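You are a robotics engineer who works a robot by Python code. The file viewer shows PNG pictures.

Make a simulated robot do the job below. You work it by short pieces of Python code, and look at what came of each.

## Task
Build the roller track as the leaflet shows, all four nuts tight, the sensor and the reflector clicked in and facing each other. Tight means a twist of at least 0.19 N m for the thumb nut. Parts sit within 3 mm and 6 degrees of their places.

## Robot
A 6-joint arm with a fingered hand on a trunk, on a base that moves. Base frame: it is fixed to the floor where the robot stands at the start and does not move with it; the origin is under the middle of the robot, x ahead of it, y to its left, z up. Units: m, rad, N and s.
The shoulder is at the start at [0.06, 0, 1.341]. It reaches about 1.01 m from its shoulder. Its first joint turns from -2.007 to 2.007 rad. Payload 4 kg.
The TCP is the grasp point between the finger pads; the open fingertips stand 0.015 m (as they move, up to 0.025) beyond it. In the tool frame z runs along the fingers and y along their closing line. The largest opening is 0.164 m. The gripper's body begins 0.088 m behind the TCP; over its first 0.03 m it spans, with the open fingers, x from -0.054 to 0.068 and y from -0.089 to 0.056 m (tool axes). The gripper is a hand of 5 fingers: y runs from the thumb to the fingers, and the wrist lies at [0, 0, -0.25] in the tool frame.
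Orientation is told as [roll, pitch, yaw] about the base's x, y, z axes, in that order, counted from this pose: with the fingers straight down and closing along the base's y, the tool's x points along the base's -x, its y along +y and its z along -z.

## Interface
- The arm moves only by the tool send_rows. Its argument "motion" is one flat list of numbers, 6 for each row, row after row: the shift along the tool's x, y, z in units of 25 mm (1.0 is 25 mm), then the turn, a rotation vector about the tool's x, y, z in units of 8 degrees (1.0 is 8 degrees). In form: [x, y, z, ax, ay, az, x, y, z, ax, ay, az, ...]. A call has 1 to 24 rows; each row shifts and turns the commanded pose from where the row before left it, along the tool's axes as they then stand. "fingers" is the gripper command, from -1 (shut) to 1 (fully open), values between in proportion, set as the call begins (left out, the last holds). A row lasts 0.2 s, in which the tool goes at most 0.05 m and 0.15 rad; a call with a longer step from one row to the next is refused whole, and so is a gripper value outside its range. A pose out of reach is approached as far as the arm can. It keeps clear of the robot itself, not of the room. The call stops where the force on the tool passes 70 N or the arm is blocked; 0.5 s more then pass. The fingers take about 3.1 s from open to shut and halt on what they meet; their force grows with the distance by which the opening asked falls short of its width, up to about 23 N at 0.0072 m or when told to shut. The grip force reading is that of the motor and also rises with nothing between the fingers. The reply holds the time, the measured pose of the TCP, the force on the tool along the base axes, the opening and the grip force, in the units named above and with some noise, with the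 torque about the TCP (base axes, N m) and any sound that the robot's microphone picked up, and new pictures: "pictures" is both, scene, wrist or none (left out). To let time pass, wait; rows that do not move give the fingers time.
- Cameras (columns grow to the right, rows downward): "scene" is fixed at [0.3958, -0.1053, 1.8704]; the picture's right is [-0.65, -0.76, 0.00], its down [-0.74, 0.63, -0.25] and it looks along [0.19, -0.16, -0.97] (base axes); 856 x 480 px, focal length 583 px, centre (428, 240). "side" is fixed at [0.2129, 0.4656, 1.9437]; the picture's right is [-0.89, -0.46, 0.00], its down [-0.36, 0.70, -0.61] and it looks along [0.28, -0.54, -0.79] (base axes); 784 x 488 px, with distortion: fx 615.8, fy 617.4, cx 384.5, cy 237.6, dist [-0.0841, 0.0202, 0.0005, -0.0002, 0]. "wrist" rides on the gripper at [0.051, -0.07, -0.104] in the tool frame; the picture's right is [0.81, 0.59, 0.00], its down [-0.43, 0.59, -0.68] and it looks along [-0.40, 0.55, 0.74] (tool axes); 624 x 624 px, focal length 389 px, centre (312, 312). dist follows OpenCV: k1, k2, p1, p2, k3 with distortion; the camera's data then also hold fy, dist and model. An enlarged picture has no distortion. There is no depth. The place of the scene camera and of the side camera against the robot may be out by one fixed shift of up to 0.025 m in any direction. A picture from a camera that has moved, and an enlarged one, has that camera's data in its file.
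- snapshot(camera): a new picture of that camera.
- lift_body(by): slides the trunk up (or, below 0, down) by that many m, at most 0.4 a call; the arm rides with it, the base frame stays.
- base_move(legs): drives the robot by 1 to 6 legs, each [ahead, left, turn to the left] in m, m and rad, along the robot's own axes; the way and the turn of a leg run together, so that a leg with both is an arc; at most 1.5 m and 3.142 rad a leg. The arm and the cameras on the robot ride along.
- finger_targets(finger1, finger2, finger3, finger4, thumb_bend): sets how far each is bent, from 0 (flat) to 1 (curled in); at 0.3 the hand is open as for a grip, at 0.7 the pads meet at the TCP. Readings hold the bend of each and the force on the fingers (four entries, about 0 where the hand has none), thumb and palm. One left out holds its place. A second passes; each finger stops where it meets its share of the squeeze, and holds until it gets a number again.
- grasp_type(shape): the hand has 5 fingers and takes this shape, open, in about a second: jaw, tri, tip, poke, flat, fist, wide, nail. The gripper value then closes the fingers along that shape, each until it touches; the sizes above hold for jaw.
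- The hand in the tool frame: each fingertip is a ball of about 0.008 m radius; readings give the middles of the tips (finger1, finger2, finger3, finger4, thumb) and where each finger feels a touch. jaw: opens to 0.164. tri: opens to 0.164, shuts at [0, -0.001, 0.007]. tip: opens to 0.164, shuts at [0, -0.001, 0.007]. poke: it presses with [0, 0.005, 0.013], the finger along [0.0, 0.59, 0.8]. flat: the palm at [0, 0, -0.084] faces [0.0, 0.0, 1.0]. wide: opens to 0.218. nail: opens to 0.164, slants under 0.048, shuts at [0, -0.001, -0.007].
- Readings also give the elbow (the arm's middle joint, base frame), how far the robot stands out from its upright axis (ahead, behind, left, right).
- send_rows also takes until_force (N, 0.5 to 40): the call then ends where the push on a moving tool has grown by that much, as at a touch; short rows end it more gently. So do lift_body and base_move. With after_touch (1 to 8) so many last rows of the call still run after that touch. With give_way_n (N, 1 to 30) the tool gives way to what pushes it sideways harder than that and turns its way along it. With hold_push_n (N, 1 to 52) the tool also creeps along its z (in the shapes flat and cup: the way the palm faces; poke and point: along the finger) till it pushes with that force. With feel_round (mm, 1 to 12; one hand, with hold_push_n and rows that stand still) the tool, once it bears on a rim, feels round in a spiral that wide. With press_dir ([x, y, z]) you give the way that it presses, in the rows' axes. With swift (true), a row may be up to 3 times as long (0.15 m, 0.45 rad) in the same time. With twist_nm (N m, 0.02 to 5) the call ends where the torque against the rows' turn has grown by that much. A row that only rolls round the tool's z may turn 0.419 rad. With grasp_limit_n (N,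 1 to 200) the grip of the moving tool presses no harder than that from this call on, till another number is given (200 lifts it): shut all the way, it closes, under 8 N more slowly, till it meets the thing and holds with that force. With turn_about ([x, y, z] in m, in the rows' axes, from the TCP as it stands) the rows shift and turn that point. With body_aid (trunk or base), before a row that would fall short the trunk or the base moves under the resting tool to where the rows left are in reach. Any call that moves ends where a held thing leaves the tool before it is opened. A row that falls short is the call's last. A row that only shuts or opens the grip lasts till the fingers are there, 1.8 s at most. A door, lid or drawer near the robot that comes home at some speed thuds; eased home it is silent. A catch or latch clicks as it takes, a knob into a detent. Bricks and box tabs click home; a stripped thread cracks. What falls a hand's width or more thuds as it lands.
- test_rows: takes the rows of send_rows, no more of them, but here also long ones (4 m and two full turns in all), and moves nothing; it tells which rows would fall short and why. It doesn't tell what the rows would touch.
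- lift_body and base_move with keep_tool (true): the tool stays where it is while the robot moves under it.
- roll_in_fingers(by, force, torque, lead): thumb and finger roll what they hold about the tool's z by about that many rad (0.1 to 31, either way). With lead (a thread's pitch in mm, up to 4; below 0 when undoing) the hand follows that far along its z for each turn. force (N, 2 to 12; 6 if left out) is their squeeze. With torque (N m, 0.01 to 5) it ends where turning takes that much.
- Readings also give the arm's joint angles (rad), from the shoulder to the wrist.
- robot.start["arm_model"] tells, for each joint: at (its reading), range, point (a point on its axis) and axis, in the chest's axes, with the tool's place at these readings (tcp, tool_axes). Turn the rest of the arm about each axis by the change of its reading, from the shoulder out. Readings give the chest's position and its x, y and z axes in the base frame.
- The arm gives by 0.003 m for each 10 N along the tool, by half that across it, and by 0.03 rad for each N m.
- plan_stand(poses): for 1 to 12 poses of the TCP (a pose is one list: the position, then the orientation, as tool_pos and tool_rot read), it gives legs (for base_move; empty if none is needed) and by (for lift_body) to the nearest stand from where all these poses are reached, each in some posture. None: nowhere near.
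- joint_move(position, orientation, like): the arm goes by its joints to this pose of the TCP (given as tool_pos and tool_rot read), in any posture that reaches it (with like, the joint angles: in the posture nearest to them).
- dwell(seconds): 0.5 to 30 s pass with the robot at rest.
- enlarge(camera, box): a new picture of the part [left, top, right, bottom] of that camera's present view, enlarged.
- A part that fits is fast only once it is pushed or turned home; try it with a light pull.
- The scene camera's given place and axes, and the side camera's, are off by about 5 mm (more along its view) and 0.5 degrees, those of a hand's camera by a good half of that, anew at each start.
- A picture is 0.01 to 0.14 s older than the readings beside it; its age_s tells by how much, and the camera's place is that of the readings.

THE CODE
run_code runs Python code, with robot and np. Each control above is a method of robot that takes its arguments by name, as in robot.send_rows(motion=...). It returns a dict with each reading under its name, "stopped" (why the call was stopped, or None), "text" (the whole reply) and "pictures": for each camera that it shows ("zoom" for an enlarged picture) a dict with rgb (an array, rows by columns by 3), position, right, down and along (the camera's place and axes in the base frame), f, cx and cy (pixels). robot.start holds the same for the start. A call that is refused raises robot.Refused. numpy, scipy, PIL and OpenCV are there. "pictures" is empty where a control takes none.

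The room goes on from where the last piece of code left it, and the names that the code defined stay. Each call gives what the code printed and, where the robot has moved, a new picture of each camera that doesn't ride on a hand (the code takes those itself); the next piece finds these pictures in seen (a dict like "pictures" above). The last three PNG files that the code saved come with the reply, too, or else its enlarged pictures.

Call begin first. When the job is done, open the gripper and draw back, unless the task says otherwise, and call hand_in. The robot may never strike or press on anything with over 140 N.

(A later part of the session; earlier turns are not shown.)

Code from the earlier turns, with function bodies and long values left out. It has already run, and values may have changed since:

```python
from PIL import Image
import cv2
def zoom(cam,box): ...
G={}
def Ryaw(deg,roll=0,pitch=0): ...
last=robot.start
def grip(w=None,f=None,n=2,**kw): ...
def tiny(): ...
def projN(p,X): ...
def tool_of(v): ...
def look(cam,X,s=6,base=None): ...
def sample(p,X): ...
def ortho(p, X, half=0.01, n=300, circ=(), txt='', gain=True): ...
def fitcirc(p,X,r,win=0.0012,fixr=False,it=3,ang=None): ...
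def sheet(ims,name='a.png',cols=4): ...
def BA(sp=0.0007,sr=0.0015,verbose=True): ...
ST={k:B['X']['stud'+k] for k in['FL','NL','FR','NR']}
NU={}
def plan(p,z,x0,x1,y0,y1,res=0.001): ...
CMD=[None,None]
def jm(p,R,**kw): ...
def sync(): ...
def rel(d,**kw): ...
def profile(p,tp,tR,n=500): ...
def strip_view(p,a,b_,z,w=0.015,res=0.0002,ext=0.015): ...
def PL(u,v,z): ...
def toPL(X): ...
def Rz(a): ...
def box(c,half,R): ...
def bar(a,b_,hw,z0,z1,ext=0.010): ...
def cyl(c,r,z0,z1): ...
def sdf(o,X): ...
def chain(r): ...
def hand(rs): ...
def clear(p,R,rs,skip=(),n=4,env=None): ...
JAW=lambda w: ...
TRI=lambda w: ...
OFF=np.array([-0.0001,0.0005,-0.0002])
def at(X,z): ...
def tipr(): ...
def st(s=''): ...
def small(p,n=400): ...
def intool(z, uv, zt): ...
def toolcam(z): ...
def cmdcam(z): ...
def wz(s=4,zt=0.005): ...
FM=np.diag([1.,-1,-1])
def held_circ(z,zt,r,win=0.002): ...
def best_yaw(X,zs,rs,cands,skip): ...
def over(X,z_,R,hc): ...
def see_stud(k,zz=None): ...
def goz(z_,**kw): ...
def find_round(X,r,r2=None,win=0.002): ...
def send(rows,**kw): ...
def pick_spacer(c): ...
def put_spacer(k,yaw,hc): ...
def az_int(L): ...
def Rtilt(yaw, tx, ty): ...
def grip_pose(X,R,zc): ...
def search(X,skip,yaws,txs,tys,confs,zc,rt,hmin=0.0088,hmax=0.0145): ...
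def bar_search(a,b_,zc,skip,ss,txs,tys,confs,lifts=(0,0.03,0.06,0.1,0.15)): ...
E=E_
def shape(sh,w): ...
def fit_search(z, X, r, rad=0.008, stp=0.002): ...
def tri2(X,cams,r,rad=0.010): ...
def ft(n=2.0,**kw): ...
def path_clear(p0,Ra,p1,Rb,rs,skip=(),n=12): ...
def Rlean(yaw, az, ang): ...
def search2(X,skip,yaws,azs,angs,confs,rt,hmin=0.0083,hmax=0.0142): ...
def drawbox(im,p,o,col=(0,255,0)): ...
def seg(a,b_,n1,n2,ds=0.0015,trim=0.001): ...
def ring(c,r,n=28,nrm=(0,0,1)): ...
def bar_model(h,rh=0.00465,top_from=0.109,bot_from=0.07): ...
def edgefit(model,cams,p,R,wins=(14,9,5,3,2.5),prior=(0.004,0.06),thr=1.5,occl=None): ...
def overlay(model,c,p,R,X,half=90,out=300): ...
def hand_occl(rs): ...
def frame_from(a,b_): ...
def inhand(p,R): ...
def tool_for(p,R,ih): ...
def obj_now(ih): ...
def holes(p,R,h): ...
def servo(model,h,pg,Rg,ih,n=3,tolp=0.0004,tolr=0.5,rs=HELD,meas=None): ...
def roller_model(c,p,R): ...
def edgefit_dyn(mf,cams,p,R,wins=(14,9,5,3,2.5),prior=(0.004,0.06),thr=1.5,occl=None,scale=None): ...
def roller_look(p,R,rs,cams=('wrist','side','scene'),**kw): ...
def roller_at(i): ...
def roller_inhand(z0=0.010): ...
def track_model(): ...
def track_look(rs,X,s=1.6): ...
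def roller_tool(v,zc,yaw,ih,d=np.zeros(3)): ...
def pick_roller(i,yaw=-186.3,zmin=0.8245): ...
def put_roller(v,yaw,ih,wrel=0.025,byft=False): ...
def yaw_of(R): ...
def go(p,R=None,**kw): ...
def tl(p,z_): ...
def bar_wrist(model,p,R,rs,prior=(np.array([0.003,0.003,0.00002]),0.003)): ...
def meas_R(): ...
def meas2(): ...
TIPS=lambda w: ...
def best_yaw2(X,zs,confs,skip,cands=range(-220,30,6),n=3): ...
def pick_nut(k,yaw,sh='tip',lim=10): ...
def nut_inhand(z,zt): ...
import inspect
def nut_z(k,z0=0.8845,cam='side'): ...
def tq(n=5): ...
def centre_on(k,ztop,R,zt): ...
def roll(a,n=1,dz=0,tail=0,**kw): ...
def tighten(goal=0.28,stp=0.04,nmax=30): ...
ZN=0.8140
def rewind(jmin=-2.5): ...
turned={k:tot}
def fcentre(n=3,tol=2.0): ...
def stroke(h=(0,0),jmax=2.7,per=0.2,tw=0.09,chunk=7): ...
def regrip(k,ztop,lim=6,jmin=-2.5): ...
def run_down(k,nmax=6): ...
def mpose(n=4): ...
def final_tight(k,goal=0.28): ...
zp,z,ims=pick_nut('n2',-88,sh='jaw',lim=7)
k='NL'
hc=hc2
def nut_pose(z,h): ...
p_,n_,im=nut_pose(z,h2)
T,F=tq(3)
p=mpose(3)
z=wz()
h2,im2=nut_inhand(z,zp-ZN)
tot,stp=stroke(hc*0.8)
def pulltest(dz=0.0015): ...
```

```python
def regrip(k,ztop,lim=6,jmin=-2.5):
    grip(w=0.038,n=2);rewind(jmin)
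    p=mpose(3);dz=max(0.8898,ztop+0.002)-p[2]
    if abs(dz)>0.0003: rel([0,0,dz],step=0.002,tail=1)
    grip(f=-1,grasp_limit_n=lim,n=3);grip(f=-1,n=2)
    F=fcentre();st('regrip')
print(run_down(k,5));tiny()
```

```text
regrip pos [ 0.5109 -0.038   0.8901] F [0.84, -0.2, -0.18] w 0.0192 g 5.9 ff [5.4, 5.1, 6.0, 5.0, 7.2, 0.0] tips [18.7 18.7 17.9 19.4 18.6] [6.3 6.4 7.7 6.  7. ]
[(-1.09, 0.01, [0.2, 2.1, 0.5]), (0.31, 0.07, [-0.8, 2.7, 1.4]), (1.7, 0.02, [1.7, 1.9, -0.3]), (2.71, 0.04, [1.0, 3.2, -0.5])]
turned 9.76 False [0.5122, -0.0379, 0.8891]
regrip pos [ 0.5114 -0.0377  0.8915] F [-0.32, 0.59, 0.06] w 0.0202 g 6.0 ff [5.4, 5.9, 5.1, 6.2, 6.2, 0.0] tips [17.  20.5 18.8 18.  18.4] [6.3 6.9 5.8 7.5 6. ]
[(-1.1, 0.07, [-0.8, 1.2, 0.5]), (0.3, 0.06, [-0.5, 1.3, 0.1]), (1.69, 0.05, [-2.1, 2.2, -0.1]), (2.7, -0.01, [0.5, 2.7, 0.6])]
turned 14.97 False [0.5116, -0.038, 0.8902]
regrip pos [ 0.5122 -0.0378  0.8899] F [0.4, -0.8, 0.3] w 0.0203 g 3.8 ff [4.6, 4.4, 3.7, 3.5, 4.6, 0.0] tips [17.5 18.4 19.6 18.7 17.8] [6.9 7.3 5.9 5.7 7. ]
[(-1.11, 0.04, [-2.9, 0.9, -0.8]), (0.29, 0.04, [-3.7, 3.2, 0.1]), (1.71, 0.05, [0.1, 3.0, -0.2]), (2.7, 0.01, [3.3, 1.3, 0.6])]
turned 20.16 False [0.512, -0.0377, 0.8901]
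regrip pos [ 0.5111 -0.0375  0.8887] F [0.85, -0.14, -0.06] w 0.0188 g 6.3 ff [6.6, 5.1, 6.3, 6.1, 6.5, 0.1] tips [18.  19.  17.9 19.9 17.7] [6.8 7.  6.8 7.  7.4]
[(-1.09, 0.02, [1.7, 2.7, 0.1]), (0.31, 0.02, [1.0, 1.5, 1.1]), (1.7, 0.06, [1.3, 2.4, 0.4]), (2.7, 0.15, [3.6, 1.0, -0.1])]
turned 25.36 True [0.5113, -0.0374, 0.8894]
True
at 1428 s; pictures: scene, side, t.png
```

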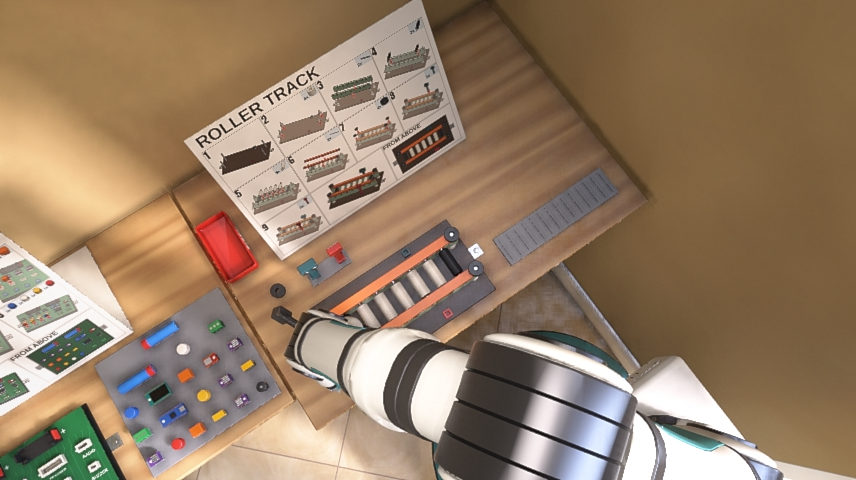

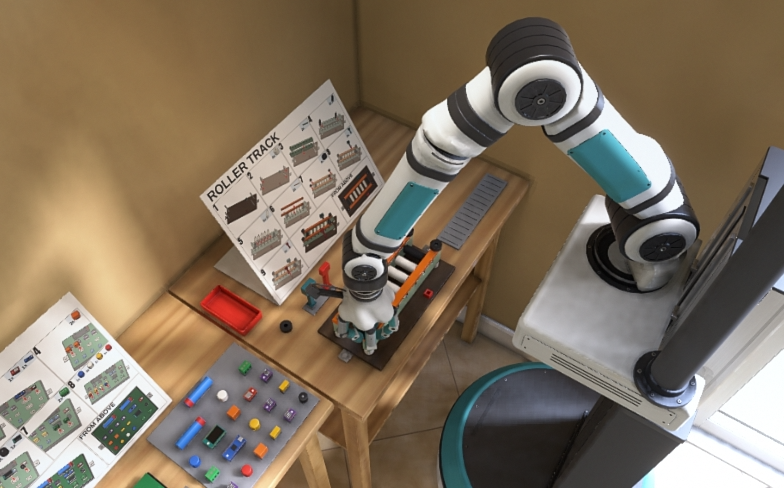

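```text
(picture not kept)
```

```python
ims=final_tight(k)
sync();jm(at(CMD[0],0.96),Ryaw(-46))
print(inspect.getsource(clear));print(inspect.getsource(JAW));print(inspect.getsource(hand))
E.pop('n1',None)
for yaw in range(-200,50,12):
    print(yaw,[clear(at(NU['n1'],z_),Ryaw(yaw),JAW(0.037),('table',)) for z_ in(0.816,0.85,0.90)])
sheet(ims,cols=2)
```

```text
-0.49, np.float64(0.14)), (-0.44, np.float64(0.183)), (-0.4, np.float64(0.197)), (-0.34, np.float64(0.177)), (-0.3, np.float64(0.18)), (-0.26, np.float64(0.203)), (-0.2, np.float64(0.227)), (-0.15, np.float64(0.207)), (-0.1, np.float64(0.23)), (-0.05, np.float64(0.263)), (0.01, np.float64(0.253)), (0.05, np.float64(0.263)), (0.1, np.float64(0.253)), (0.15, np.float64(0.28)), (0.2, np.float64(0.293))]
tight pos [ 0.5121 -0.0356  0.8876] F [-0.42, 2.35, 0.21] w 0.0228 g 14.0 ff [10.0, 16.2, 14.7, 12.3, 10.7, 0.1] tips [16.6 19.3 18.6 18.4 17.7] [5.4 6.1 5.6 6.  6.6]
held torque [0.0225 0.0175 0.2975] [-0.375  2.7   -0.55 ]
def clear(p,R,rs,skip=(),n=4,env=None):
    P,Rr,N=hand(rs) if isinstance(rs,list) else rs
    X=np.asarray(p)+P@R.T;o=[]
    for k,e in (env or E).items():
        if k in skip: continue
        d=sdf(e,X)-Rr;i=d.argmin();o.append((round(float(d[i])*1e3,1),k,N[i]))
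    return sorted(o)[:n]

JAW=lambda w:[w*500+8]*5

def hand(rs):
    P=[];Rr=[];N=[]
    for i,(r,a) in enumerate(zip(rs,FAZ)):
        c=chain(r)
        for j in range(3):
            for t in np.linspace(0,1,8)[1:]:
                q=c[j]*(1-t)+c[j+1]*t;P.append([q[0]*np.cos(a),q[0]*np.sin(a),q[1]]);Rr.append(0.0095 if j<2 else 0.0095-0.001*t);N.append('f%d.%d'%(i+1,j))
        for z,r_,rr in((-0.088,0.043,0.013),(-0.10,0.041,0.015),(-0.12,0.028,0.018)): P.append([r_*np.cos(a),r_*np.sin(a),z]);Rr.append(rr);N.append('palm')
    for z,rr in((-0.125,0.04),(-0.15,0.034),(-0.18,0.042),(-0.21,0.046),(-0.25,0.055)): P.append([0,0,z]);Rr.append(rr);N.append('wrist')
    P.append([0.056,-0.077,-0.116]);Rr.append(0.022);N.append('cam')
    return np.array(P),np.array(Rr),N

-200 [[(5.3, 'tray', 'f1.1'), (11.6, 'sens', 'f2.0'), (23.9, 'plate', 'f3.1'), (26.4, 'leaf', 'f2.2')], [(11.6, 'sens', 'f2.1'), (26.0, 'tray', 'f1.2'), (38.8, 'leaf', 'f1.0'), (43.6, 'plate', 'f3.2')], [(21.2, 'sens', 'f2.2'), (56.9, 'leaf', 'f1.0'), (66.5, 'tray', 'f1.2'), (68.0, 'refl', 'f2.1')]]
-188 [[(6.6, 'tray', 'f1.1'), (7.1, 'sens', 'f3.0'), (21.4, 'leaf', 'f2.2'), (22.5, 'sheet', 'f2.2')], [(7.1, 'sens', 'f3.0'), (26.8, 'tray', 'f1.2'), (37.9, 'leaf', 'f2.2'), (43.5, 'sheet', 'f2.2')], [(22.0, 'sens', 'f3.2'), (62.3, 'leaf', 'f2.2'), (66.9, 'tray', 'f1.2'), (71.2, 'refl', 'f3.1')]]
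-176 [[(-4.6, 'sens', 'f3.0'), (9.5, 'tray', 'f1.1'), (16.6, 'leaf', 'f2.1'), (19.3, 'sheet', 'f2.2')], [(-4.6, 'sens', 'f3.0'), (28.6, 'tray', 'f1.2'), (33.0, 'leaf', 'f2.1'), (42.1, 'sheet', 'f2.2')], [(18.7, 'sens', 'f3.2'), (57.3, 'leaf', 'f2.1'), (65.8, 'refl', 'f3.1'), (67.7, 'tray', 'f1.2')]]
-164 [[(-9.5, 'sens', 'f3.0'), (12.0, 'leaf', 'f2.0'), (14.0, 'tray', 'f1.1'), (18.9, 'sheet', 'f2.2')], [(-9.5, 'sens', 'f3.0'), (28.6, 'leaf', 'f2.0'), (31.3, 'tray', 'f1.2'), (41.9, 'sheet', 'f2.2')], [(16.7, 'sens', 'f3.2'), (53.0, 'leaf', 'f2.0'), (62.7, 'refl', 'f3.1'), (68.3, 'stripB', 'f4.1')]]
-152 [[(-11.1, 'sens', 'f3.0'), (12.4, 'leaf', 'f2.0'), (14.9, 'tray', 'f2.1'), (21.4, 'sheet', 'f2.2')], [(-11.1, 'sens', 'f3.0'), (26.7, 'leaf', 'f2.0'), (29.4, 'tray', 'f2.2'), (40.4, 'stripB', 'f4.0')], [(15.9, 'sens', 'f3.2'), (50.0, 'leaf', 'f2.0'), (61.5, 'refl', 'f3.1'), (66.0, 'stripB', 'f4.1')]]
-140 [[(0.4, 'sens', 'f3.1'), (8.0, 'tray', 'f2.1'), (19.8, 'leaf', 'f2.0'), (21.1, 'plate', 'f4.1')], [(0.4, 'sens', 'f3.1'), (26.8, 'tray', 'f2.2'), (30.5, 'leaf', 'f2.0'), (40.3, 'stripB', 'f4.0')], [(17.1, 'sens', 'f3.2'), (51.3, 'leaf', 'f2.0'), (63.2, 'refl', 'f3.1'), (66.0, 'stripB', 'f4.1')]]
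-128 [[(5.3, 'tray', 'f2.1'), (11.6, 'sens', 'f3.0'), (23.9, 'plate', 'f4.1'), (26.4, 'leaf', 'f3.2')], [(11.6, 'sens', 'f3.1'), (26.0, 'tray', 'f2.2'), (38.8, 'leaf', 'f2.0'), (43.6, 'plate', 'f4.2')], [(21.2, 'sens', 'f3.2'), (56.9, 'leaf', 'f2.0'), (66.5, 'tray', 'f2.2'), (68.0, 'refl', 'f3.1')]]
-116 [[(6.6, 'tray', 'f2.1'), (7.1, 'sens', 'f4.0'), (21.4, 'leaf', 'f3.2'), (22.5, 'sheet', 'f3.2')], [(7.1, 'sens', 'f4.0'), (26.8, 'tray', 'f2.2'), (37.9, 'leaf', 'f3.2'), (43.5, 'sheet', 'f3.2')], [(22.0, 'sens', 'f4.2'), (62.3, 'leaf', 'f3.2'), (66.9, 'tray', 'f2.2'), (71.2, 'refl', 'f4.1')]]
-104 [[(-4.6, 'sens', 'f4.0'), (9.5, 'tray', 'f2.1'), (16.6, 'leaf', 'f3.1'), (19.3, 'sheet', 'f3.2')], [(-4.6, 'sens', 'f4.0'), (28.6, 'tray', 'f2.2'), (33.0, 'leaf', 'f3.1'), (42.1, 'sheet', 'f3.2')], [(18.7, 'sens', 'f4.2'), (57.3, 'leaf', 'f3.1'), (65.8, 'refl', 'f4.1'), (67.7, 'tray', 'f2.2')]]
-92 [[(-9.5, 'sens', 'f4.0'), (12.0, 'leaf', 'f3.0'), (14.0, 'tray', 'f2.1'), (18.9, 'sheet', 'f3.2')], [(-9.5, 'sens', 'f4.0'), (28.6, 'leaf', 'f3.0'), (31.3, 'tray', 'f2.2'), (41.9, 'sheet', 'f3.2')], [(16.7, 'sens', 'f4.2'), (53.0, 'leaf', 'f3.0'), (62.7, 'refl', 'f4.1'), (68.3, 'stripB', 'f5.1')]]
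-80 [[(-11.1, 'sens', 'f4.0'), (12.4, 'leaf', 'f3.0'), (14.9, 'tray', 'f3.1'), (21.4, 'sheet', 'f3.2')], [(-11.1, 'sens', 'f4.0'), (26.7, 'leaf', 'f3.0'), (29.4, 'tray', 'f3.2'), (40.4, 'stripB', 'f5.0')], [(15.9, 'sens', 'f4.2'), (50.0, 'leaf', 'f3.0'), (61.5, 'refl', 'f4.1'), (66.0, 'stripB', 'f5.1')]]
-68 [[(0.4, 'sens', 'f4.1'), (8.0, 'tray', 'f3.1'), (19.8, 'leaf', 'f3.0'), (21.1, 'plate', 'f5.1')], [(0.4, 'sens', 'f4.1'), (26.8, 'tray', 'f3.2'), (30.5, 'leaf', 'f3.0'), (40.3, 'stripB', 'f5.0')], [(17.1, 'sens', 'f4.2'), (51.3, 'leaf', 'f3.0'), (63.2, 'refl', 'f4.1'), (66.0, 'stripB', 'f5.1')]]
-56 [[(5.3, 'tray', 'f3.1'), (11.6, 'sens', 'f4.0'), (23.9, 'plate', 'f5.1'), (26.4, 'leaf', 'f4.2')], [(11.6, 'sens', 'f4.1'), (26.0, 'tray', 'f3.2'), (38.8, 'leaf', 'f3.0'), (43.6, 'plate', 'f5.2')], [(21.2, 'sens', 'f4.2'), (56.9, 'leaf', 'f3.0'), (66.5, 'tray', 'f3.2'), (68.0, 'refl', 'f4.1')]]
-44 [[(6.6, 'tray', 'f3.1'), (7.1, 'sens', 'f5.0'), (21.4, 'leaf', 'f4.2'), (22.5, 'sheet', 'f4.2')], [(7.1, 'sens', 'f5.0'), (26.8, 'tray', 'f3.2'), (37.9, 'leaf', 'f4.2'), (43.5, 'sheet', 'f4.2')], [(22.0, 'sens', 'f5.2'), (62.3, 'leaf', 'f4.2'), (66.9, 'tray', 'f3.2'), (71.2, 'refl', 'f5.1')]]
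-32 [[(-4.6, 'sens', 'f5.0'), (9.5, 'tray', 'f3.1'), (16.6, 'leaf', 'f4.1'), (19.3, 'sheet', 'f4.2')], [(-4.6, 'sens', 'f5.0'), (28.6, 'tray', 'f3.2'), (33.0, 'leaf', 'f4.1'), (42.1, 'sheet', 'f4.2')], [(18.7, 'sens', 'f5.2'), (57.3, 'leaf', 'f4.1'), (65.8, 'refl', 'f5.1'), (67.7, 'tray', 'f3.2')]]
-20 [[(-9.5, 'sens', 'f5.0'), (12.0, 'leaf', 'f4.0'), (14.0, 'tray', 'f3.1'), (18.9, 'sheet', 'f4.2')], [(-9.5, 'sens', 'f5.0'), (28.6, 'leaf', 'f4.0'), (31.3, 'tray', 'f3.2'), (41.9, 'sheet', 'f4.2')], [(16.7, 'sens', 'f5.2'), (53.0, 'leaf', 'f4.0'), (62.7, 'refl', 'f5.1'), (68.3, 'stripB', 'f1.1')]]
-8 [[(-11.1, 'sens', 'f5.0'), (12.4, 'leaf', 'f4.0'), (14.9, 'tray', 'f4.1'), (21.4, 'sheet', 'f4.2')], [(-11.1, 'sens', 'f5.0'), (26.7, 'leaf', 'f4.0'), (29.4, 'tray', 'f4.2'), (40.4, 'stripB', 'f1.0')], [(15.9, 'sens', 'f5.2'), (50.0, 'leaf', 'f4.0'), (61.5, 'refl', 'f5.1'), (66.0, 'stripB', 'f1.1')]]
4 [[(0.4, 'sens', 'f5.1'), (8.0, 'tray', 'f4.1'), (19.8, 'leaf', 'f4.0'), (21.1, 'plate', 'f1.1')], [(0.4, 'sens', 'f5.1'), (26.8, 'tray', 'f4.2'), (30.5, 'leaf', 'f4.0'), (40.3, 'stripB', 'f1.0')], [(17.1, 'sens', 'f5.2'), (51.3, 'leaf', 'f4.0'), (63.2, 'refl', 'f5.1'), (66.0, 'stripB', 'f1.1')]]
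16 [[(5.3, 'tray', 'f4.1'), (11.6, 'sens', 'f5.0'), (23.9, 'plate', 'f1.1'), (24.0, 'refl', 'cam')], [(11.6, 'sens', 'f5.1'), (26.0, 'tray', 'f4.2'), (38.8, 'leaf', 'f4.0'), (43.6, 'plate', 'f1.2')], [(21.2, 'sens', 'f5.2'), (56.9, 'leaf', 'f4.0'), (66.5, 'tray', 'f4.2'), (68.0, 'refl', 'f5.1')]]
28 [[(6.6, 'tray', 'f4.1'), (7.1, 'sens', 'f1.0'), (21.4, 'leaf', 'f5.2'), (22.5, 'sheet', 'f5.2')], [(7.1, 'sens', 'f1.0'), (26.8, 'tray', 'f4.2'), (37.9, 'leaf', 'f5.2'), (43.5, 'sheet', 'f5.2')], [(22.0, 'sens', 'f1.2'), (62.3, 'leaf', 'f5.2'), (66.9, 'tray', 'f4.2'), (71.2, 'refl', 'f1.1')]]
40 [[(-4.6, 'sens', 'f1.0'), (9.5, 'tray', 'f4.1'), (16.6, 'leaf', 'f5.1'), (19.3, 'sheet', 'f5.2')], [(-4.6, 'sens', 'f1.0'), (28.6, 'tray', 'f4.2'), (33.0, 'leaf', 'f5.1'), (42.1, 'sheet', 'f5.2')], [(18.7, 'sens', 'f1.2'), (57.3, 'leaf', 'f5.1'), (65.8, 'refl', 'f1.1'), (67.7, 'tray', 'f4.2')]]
at 1466 s; pictures: scene, side, a.png
```

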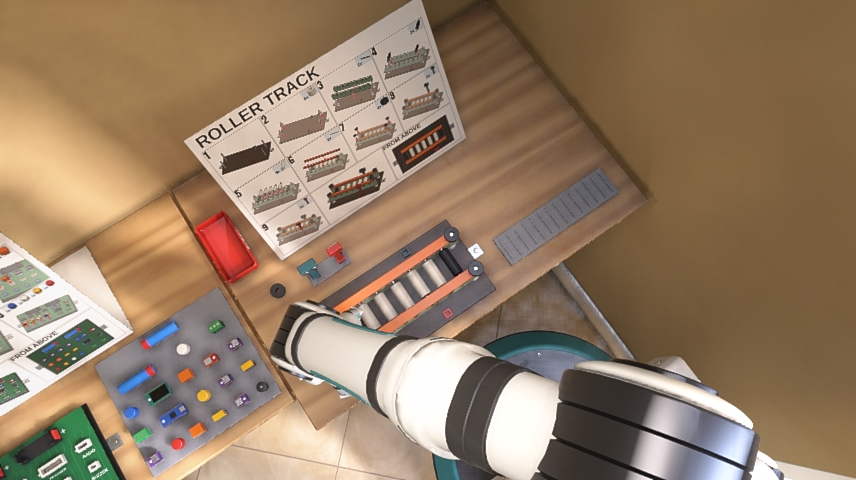

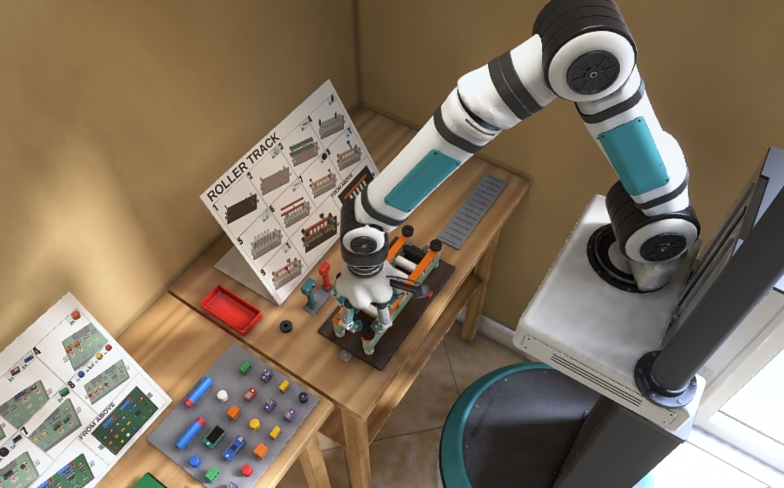

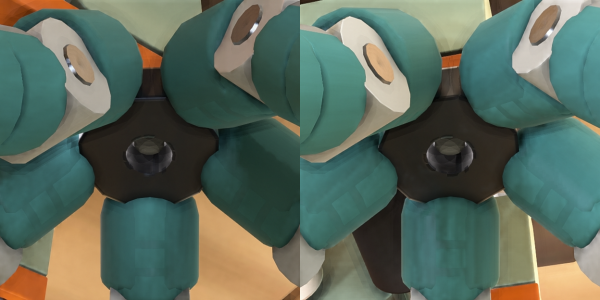

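```python
print(clear(at(NU['n1'],0.816),Ryaw(-49),JAW(0.037),('table',)))
zp,z,ims=pick_nut('n1',-49,sh='jaw',lim=7)
hc,im=nut_inhand(z,zp-ZN)
goz(0.95,step=0.01,until_force=3)
ims+=[im,nut_z('NL',0.8855)]
sheet(ims,cols=3)
```

```text
[(5.9, 'tray', 'f3.1'), (12.0, 'sens', 'f5.0'), (23.4, 'leaf', 'f4.2'), (24.4, 'sheet', 'f4.2')]
nut seen [0.82 1.12 0.  ] 4.31 0.9
down pos [ 0.6916 -0.006   0.8159] F [-0.32, 0.1, -0.24] w 0.0374 g 0.1 ff [0.0, 0.0, 0.1, 0.1, 0.0, 0.0] tips [26.  25.8 25.6 25.9 27. ] [5.8 5.7 6.6 5.9 7.1]
held pos [ 0.6923 -0.0071  0.8402] F [-0.08, -0.23, 0.09] w 0.0226 g 7.2 ff [6.0, 5.4, 7.5, 6.8, 7.3, 0.0] tips [17.7 17.6 18.5 19.3 18.8] [6.  6.1 6.3 6.2 5.8]
hole [ 0.09 -0.73  1.8 ] 4.31 0.83
  nut NL top z 0.8856 side miss [-0.1  -0.06] r 4.39 q 0.74
  nut NL top z 0.8857 side miss [-0.29 -0.17] r 12.76 q 0.49
at 1485 s; pictures: scene, side, a.png
```

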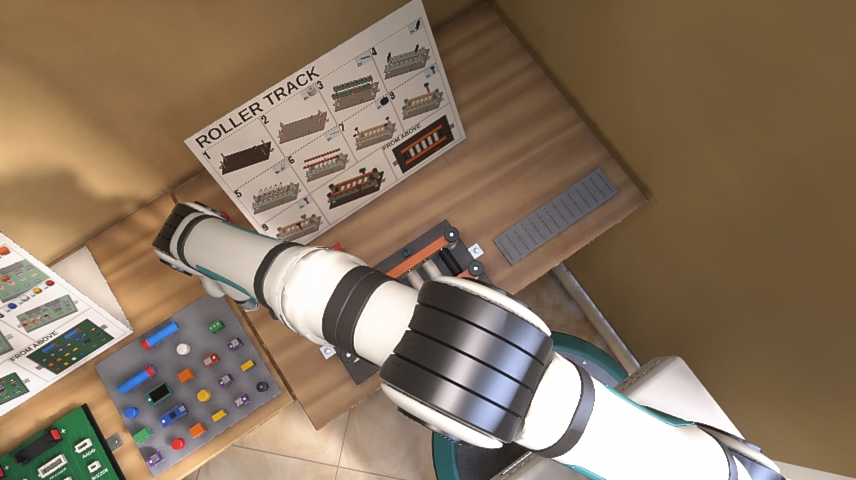

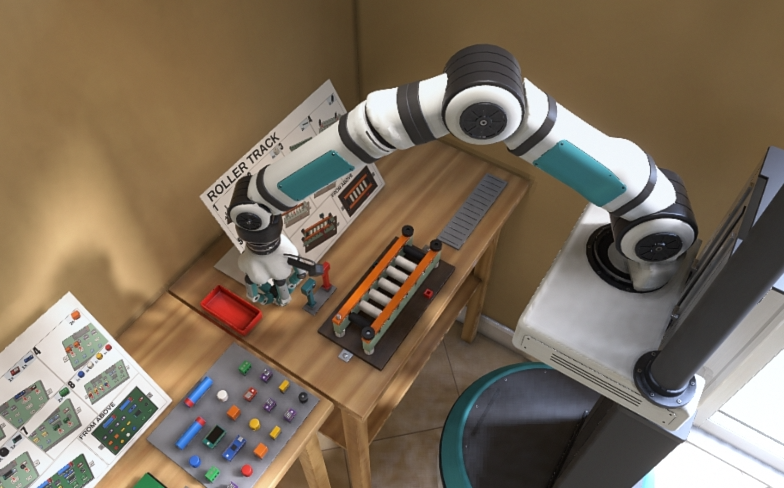

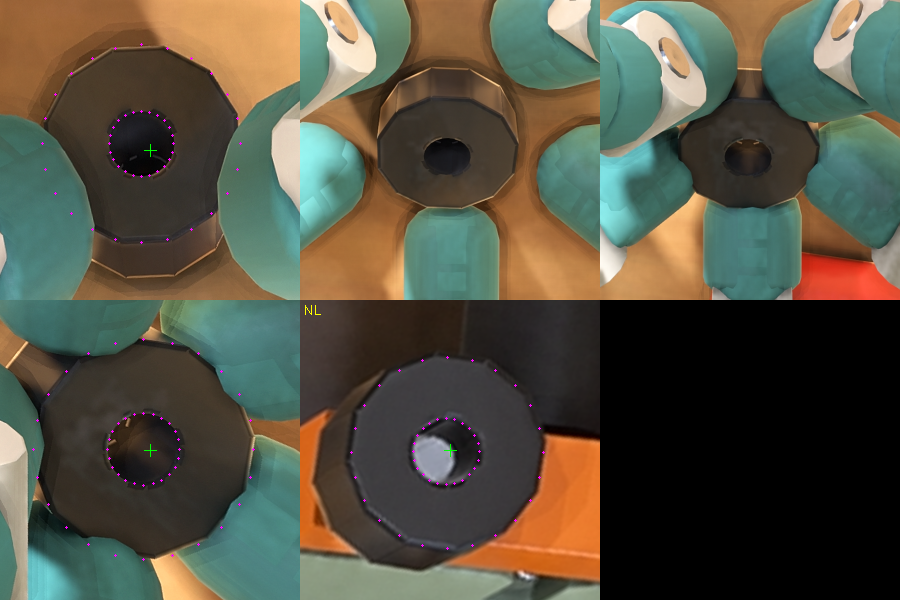

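```python
k='FL';R=Ryaw(45)
print(min(clear(at(ST[k],0.888),Ryaw(y),JAW(0.04),('table','studFL','stripA','stripB','railA','railB'))[0] for y in range(0,360,6)))
go(over(ST[k],0.95,CMD[1],hc));go(over(ST[k],0.95,R,hc),R);jm(over(ST[k],0.94,R,hc),R)
go(over(ST[k],0.921,R,hc),step=0.008,until_force=3,tail=3);st('over');print(last['joint angles'],mpose()-CMD[0]-OFF)
d,im=see_stud(k)
z=wz();hc2,im2=nut_inhand(z,zp-ZN);p_,n_,im3=nut_pose(z,hc2)
z2=wz(2.5,0.02)
sheet([im,im2,small(z2,300)],cols=3)
```

```text
(10.0, 'r3', 'f1.2')
over pos [ 0.5822 -0.045   0.9213] F [0.63, 0.07, 0.01] w 0.0227 g 6.9 ff [6.2, 5.7, 7.9, 7.0, 7.5, 0.1] tips [18.4 17.7 18.5 19.3 18.7] [6.5 6.3 6.3 6.2 5.7]
[-0.527, 0.63, 0.0, 1.906, 0.002, 0.606, -1.939] [-0.0002 -0.0001  0.0004]
stud FL by cmd [ 0.3875 -0.2113  0.    ] by reading [0.5557 0.1528 0.0852] q 0.76
hole [ 0.11 -0.6   1.8 ] 4.31 0.96
nut in hand [ 0.57 -1.18  0.91] normal(tool) [-0.01   0.005 -1.   ] [45] [0.0001 0.0001 0.0002 0.0041 0.0044 0.0096]
at 1493 s; pictures: scene, side, a.png
```

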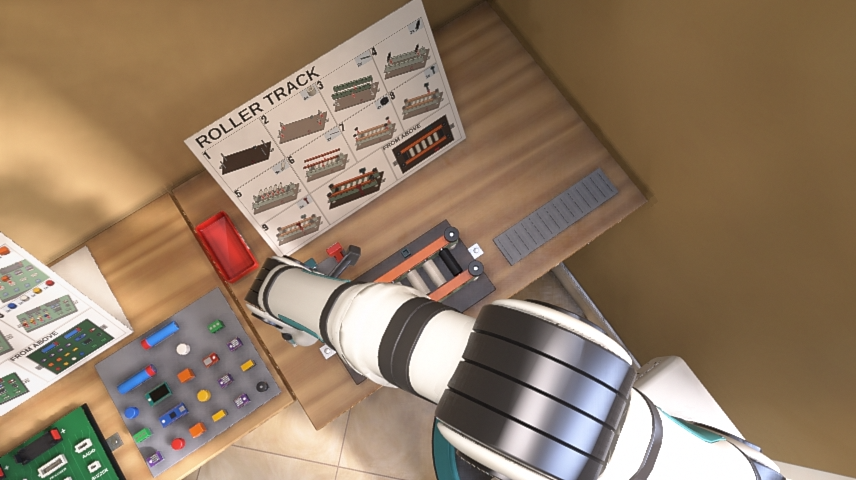

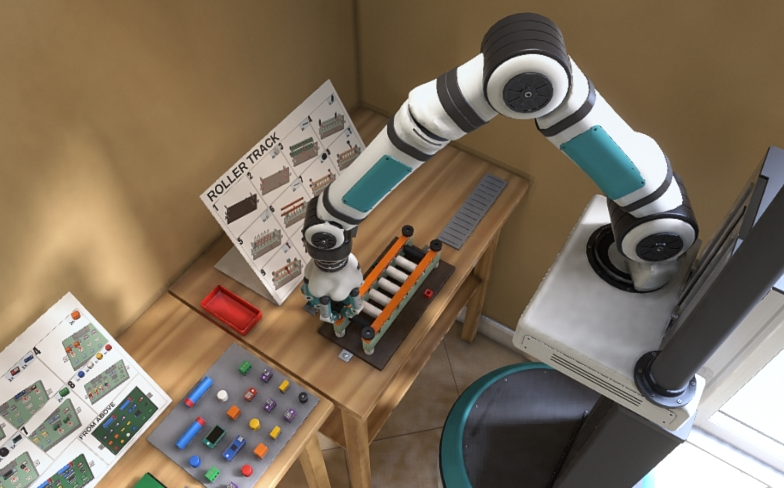

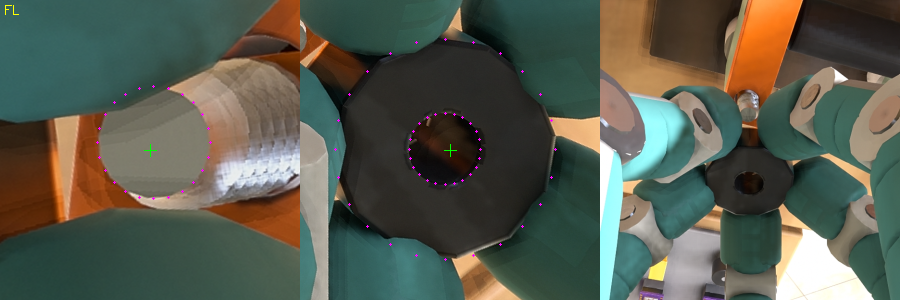

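```python
hc=hc2;X=ST[k]+0.8*d
go(over(X,0.901,R,hc),step=0.004,until_force=3,tail=1);st('pre')
r=goz(0.8905,step=0.0008,until_force=2.5,tail=2);st('touch');T,F=tq(3);p=mpose(3);print(T,F,p)
if p[2]<0.8938 and np.abs(F).max()<6:
    fcentre();tot,stp=stroke(hc*0.7);turned[k]=tot;print(tot,stp);st('end');print(tq(3));pulltest()
z=wz();h2,im2=nut_inhand(z,zp-ZN);sheet([small(z,300),im2],cols=2)
```

```text
pre pos [ 0.5808 -0.0467  0.9022] F [-0.2, -0.4, -0.4] w 0.0217 g 6.8 ff [5.6, 5.3, 7.5, 7.0, 7.5, 0.1] tips [18.4 18.5 18.5 17.8 18.6] [6.5 5.7 6.3 5.9 6.7]
STOP: stopped in row 11: the force on the tool changed by as much as was asked; t
touch pos [ 0.5825 -0.0463  0.8941] F [-0.7, 1.2, 0.0] w 0.0219 g 6.8 ff [5.1, 5.3, 8.2, 6.6, 7.4, 0.0] tips [18.4 18.5 19.5 17.8 18.6] [6.5 5.7 6.7 5.9 6.7]
[ 0.02   -0.0233  0.01  ] [-0.7333  1.0333 -0.7   ] [ 0.5826 -0.0463  0.8942]
hole [ 0.36 -0.45  1.8 ] 4.33 0.97
at 1499 s; pictures: scene, side, a.png
```

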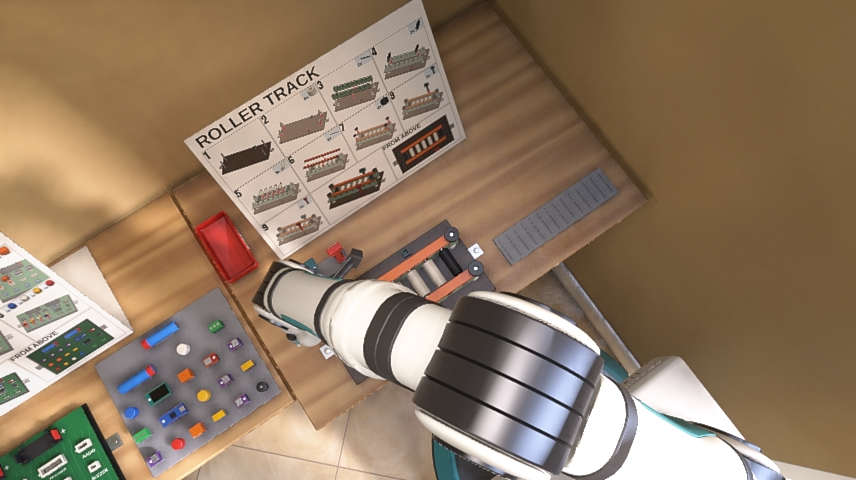

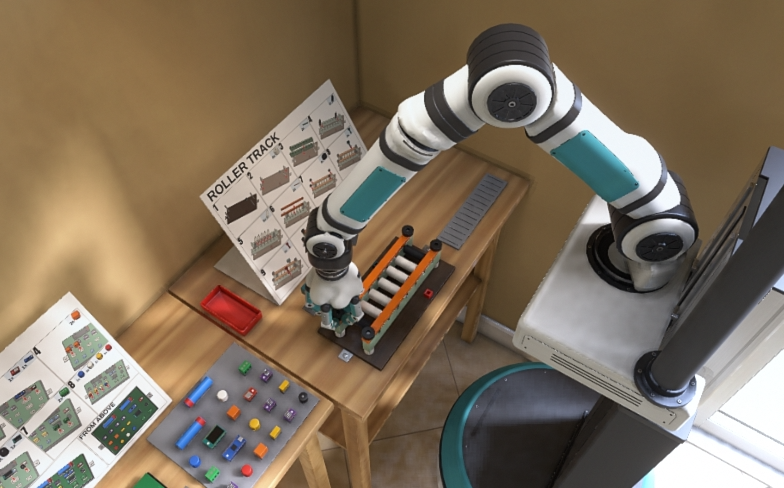

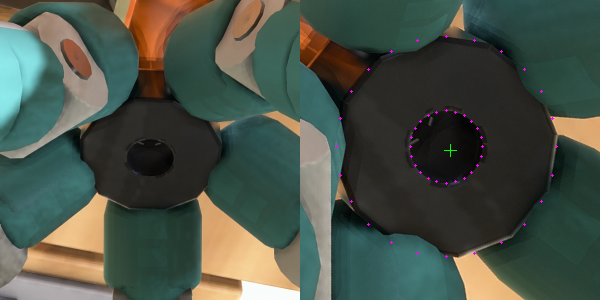

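```python
rel([-0.0002,0.0003,0],step=0.002,tail=1)
r=rel([0,0,-0.002],step=0.0005,until_force=2.5,tail=2);T,F=tq(3);p=mpose(3);print(T,F,p)
if p[2]<0.8942 and np.abs(F).max()<6:
    fcentre();tot,stp=stroke(hc*0.7);turned[k]=tot;print(tot,stp);st('end');print(tq(3));pulltest()
z=wz();h2,im2=nut_inhand(z,zp-ZN);sheet([small(z,300),im2],cols=2)
```

```text
STOP: stopped in row 7: the force on the tool changed by as much as was asked; th
[ 0.0367 -0.0033  0.0033] [ 0.0667  2.7667 -0.2   ] [ 0.5835 -0.0457  0.8919]
[(-0.55, 0.04, [-3.7, 1.7, 0.8]), (0.86, 0.02, [0.3, 1.9, -2.8]), (2.27, 0.05, [2.6, 0.2, -3.2]), (2.7, 0.05, [3.6, -1.1, -1.9])]
4.635 False
end pos [ 0.5826 -0.0461  0.89  ] F [3.6, -1.1, -1.9] w 0.023 g 6.5 ff [7.1, 5.6, 7.1, 5.7, 7.6, 0.0] tips [18.2 17.5 18.1 19.8 18.7] [5.8 6.  6.  6.6 6.6]
(array([ 0.0233, -0.0133,  0.0167]), array([ 2.7   ,  0.0333, -3.    ]))
pull [ 3.95  0.45 -5.15]
hole [ 0.57 -1.18  1.8 ] 4.31 0.77
at 1519 s; pictures: scene, side, a.png
```

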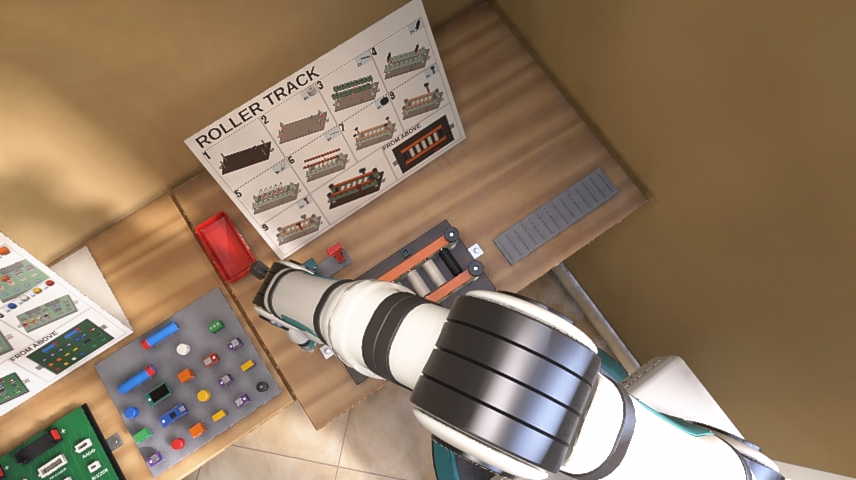

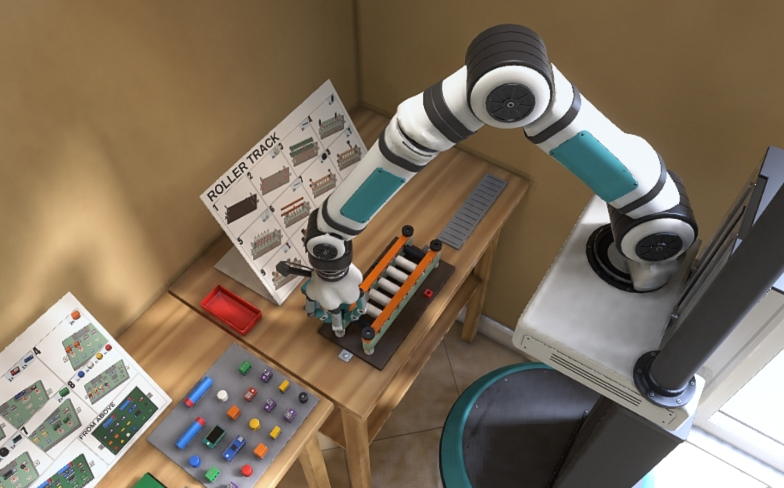

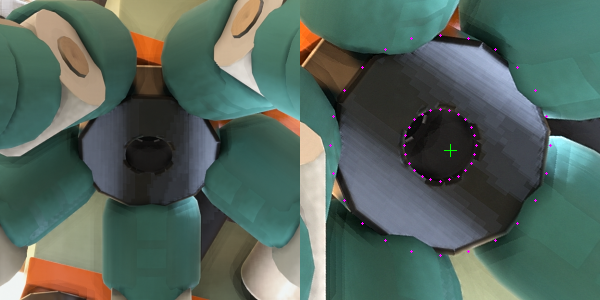

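```python
ok=run_down(k,5);print(ok);tiny()
```

```text
regrip pos [ 0.5829 -0.0444  0.8921] F [2.07, 0.0, 0.31] w 0.0193 g 5.9 ff [5.9, 4.2, 6.3, 5.5, 8.6, 0.0] tips [19.  18.6 17.6 18.9 18.8] [6.5 5.5 7.5 6.6 6.8]
[(-1.1, 0.01, [1.6, 2.4, -0.2]), (0.3, 0.01, [3.5, 0.9, -0.7]), (1.69, 0.01, [2.2, -0.8, -0.4]), (2.7, 0.04, [0.1, 0.3, 0.0])]
turned 9.84 False [0.5823, -0.0461, 0.891]
regrip pos [ 0.5817 -0.0452  0.8907] F [0.09, 0.92, 0.38] w 0.0221 g 6.0 ff [7.5, 5.1, 6.1, 7.6, 4.2, 0.0] tips [17.6 18.5 17.4 18.6 20.5] [7.9 5.8 6.8 7.5 6.2]
[(-1.09, 0.01, [0.4, 2.2, -0.6]), (0.3, 0.01, [1.5, -1.2, -0.1]), (1.71, 0.04, [2.1, -2.1, 0.9]), (2.7, 0.0, [2.2, -2.7, -0.3])]
turned 15.04 False [0.5827, -0.0458, 0.8903]
regrip pos [ 0.5833 -0.0448  0.8898] F [0.53, -0.24, 0.37] w 0.0229 g 6.3 ff [6.3, 4.9, 5.5, 5.6, 4.7, 0.1] tips [18.6 18.6 18.8 18.7 18.8] [7.2 6.2 5.9 5.9 6.2]
[(-1.09, 0.03, [3.0, -0.3, 0.5]), (0.31, 0.04, [1.9, -1.6, 0.0]), (1.71, 0.02, [1.1, -2.0, 1.0]), (2.7, 0.01, [0.9, -0.9, -0.5])]
turned 20.23 False [0.5832, -0.0453, 0.8882]
regrip pos [ 0.582  -0.0449  0.8911] F [-0.42, -0.81, 0.44] w 0.0219 g 4.5 ff [4.4, 5.5, 3.4, 4.5, 3.8, 0.1] tips [19.9 17.9 18.1 20.2 19.1] [7.  6.5 5.7 7.1 6. ]
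[(-1.09, 0.03, [0.3, 1.7, 0.1]), (0.31, 0.05, [2.8, -0.1, -0.2]), (1.71, 0.08, [1.4, -1.8, -0.6]), (2.69, 0.16, [0.6, -2.4, -0.7])]
turned 25.42 True [0.5823, -0.0451, 0.8908]
True
at 1587 s; pictures: scene, side, t.png
```

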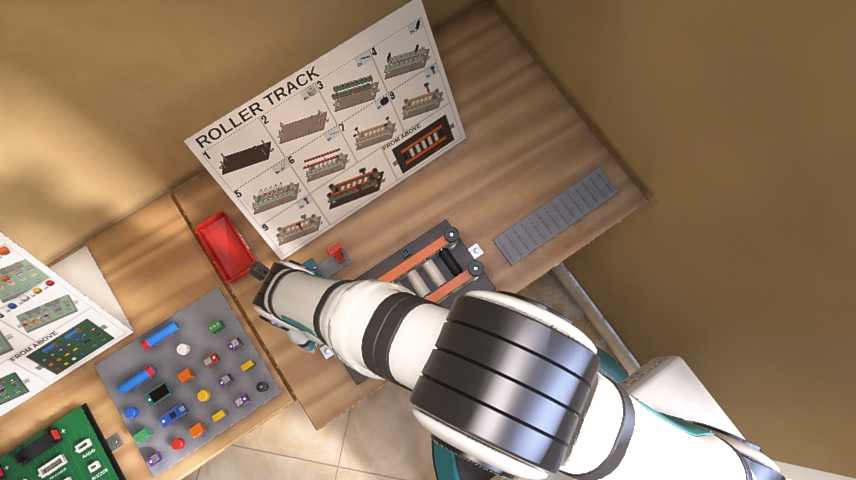

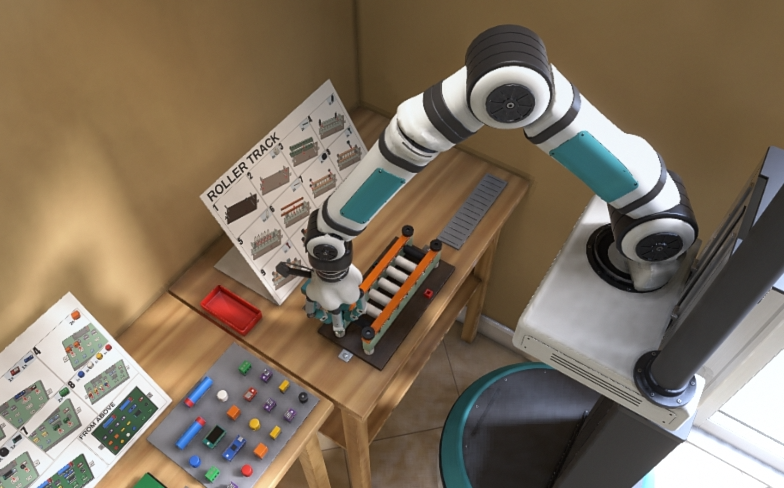

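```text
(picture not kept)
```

```python
def tighten(goal=0.28,stp=0.04,nmax=30):
    log=[]
    for i in range(nmax):
        r=roll(stp,1,tail=2);T,F=tq(2);t=(2*T[2]+r['wrist_torque'][2])/3
        log.append(round(float(t),3))
        if t>goal or np.abs(F).max()>12: break
        if last['joint angles'][6]>2.85: break
    print(log);st('tight');return t
ims=final_tight(k)
def recheck(k):
    sync();R=Ryaw(-60);jm(at(CMD[0],0.95),R);go(at(ST[k],0.95)-OFF,R);jm(at(ST[k],0.93)-OFF,R)
    go(at(ST[k],0.896)-OFF,step=0.008,until_force=3,tail=2);p=mpose(3)
    rel(at(ST[k],0.8892)-p,step=0.002,until_force=3,tail=1)
    grip(f=-1,grasp_limit_n=14,n=3);grip(f=-1,n=2);fcentre();st('grip '+k)
    t=tighten(0.275,0.04,12);T,F=tq(4);print('held torque',T,F)
    grip(w=0.040,n=3);rel([0,0,0.05],step=0.012,until_force=4)
recheck('FR');recheck('NR');tiny()
```

```text
meas-cmd [-0.1 -0.9  5.6]
grip pos [ 0.5809 -0.0463  0.8888] F [-0.91, -1.96, -0.08] w 0.02 g 14.0 ff [11.8, 12.5, 12.0, 12.4, 13.2, 0.0] tips [16.6 18.9 19.9 17.5 17. ] [7.  6.1 6.7 6.  5.2]
[0.073, 0.13, 0.16, 0.173, 0.157, 0.187, 0.2, 0.183, 0.207, 0.197, 0.227, 0.23, 0.223, 0.25, 0.277, 0.263, 0.293]
tight pos [ 0.5817 -0.0448  0.8888] F [-1.9, -0.85, 0.57] w 0.0205 g 14.0 ff [10.6, 11.2, 13.9, 13.2, 15.5, 0.0] tips [18.1 18.3 19.1 18.2 17.5] [6.3 5.9 6.  6.3 7.1]
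held torque [-0.0175  0.0275  0.285 ] [-1.975 -0.25  -0.15 ]
grip FR pos [ 0.5546 -0.3     0.8886] F [0.44, -0.14, -0.43] w 0.0219 g 9.7 ff [9.0, 9.5, 8.3, 9.7, 7.8, 0.0] tips [18.4 18.8 19.4 17.2 16.6] [6.3 5.7 6.3 7.4 5.9]
[0.063, 0.183, 0.21, 0.27, 0.277]
tight pos [ 0.5549 -0.2995  0.8895] F [-1.62, 1.46, 0.4] w 0.0217 g 13.2 ff [13.7, 12.4, 10.0, 15.0, 11.7, 0.0] tips [19.4 18.  18.9 18.5 18.1] [5.9 6.4 6.7 6.8 5.8]
held torque [0.     0.015  0.2775] [-2.     0.725 -0.325]
grip NR pos [ 0.4827 -0.2921  0.889 ] F [-0.37, 0.88, -0.05] w 0.0196 g 9.7 ff [9.5, 10.6, 9.8, 7.0, 10.5, 0.0] tips [18.7 17.  17.9 18.8 18. ] [7.7 7.4 6.8 6.3 7.3]
[0.073, 0.127, 0.193, 0.267, 0.293]
tight pos [ 0.4827 -0.292   0.889 ] F [1.88, -1.74, -0.03] w 0.0187 g 13.9 ff [11.9, 15.7, 13.6, 14.2, 16.4, 0.1] tips [18.2 16.6 17.7 19.6 18.2] [7.5 6.5 6.9 6.6 6.9]
held torque [ 0.03   -0.0275  0.275 ] [ 1.725 -1.875 -0.175]
at 1676 s; pictures: scene, side, t.png
```

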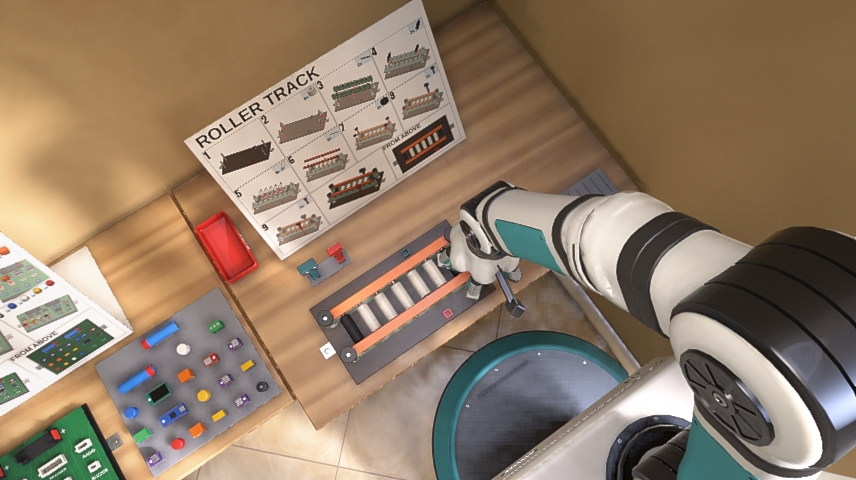

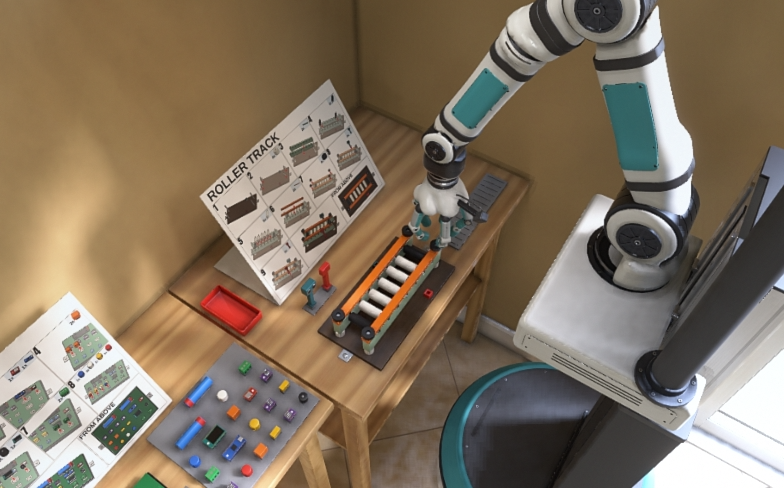

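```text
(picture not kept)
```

```python
sync();jm(at(CMD[0],0.98),Ryaw(-60));jm([0.50,-0.42,0.98],Ryaw(-60))
Xh=(at(G['sens'],0.85)+at(G['refl'],0.85))/2
zA=[look(c,Xh,s=6) for c in('scene','side')]
zB=[look(c,at(G['sockT'],0.823),s=6) for c in('scene','side')]
zC=[look(c,at(G['sockR'],0.823),s=6) for c in('scene','side')]
def gam(a,g=0.7): return np.clip((np.asarray(a)/255.)**g*255,0,255).astype(np.uint8)
def crop(z,X,w,n=500):
    u,v=projN(z,X);u=int(u);v=int(v);a=np.asarray(z['rgb']);a=np.pad(a,((w,w),(w,w),(0,0)))
    return cv2.resize(gam(a[v:v+2*w,u:u+2*w]),(n,n),interpolation=cv2.INTER_CUBIC)
sheet([crop(z,Xh,200,700) for z in zA],'a.png',cols=2)
sheet([crop(z,at(G['sockT'],0.823),50,350) for z in zB]+[crop(z,at(G['sockR'],0.823),50,350) for z in zC],'b.png',cols=4)
z=zoom('scene',[265,80,465,250]);Image.fromarray(z['rgb']).save('c.png')
```

```text
at 1679 s; pictures: scene, side, a.png, b.png, c.png
```

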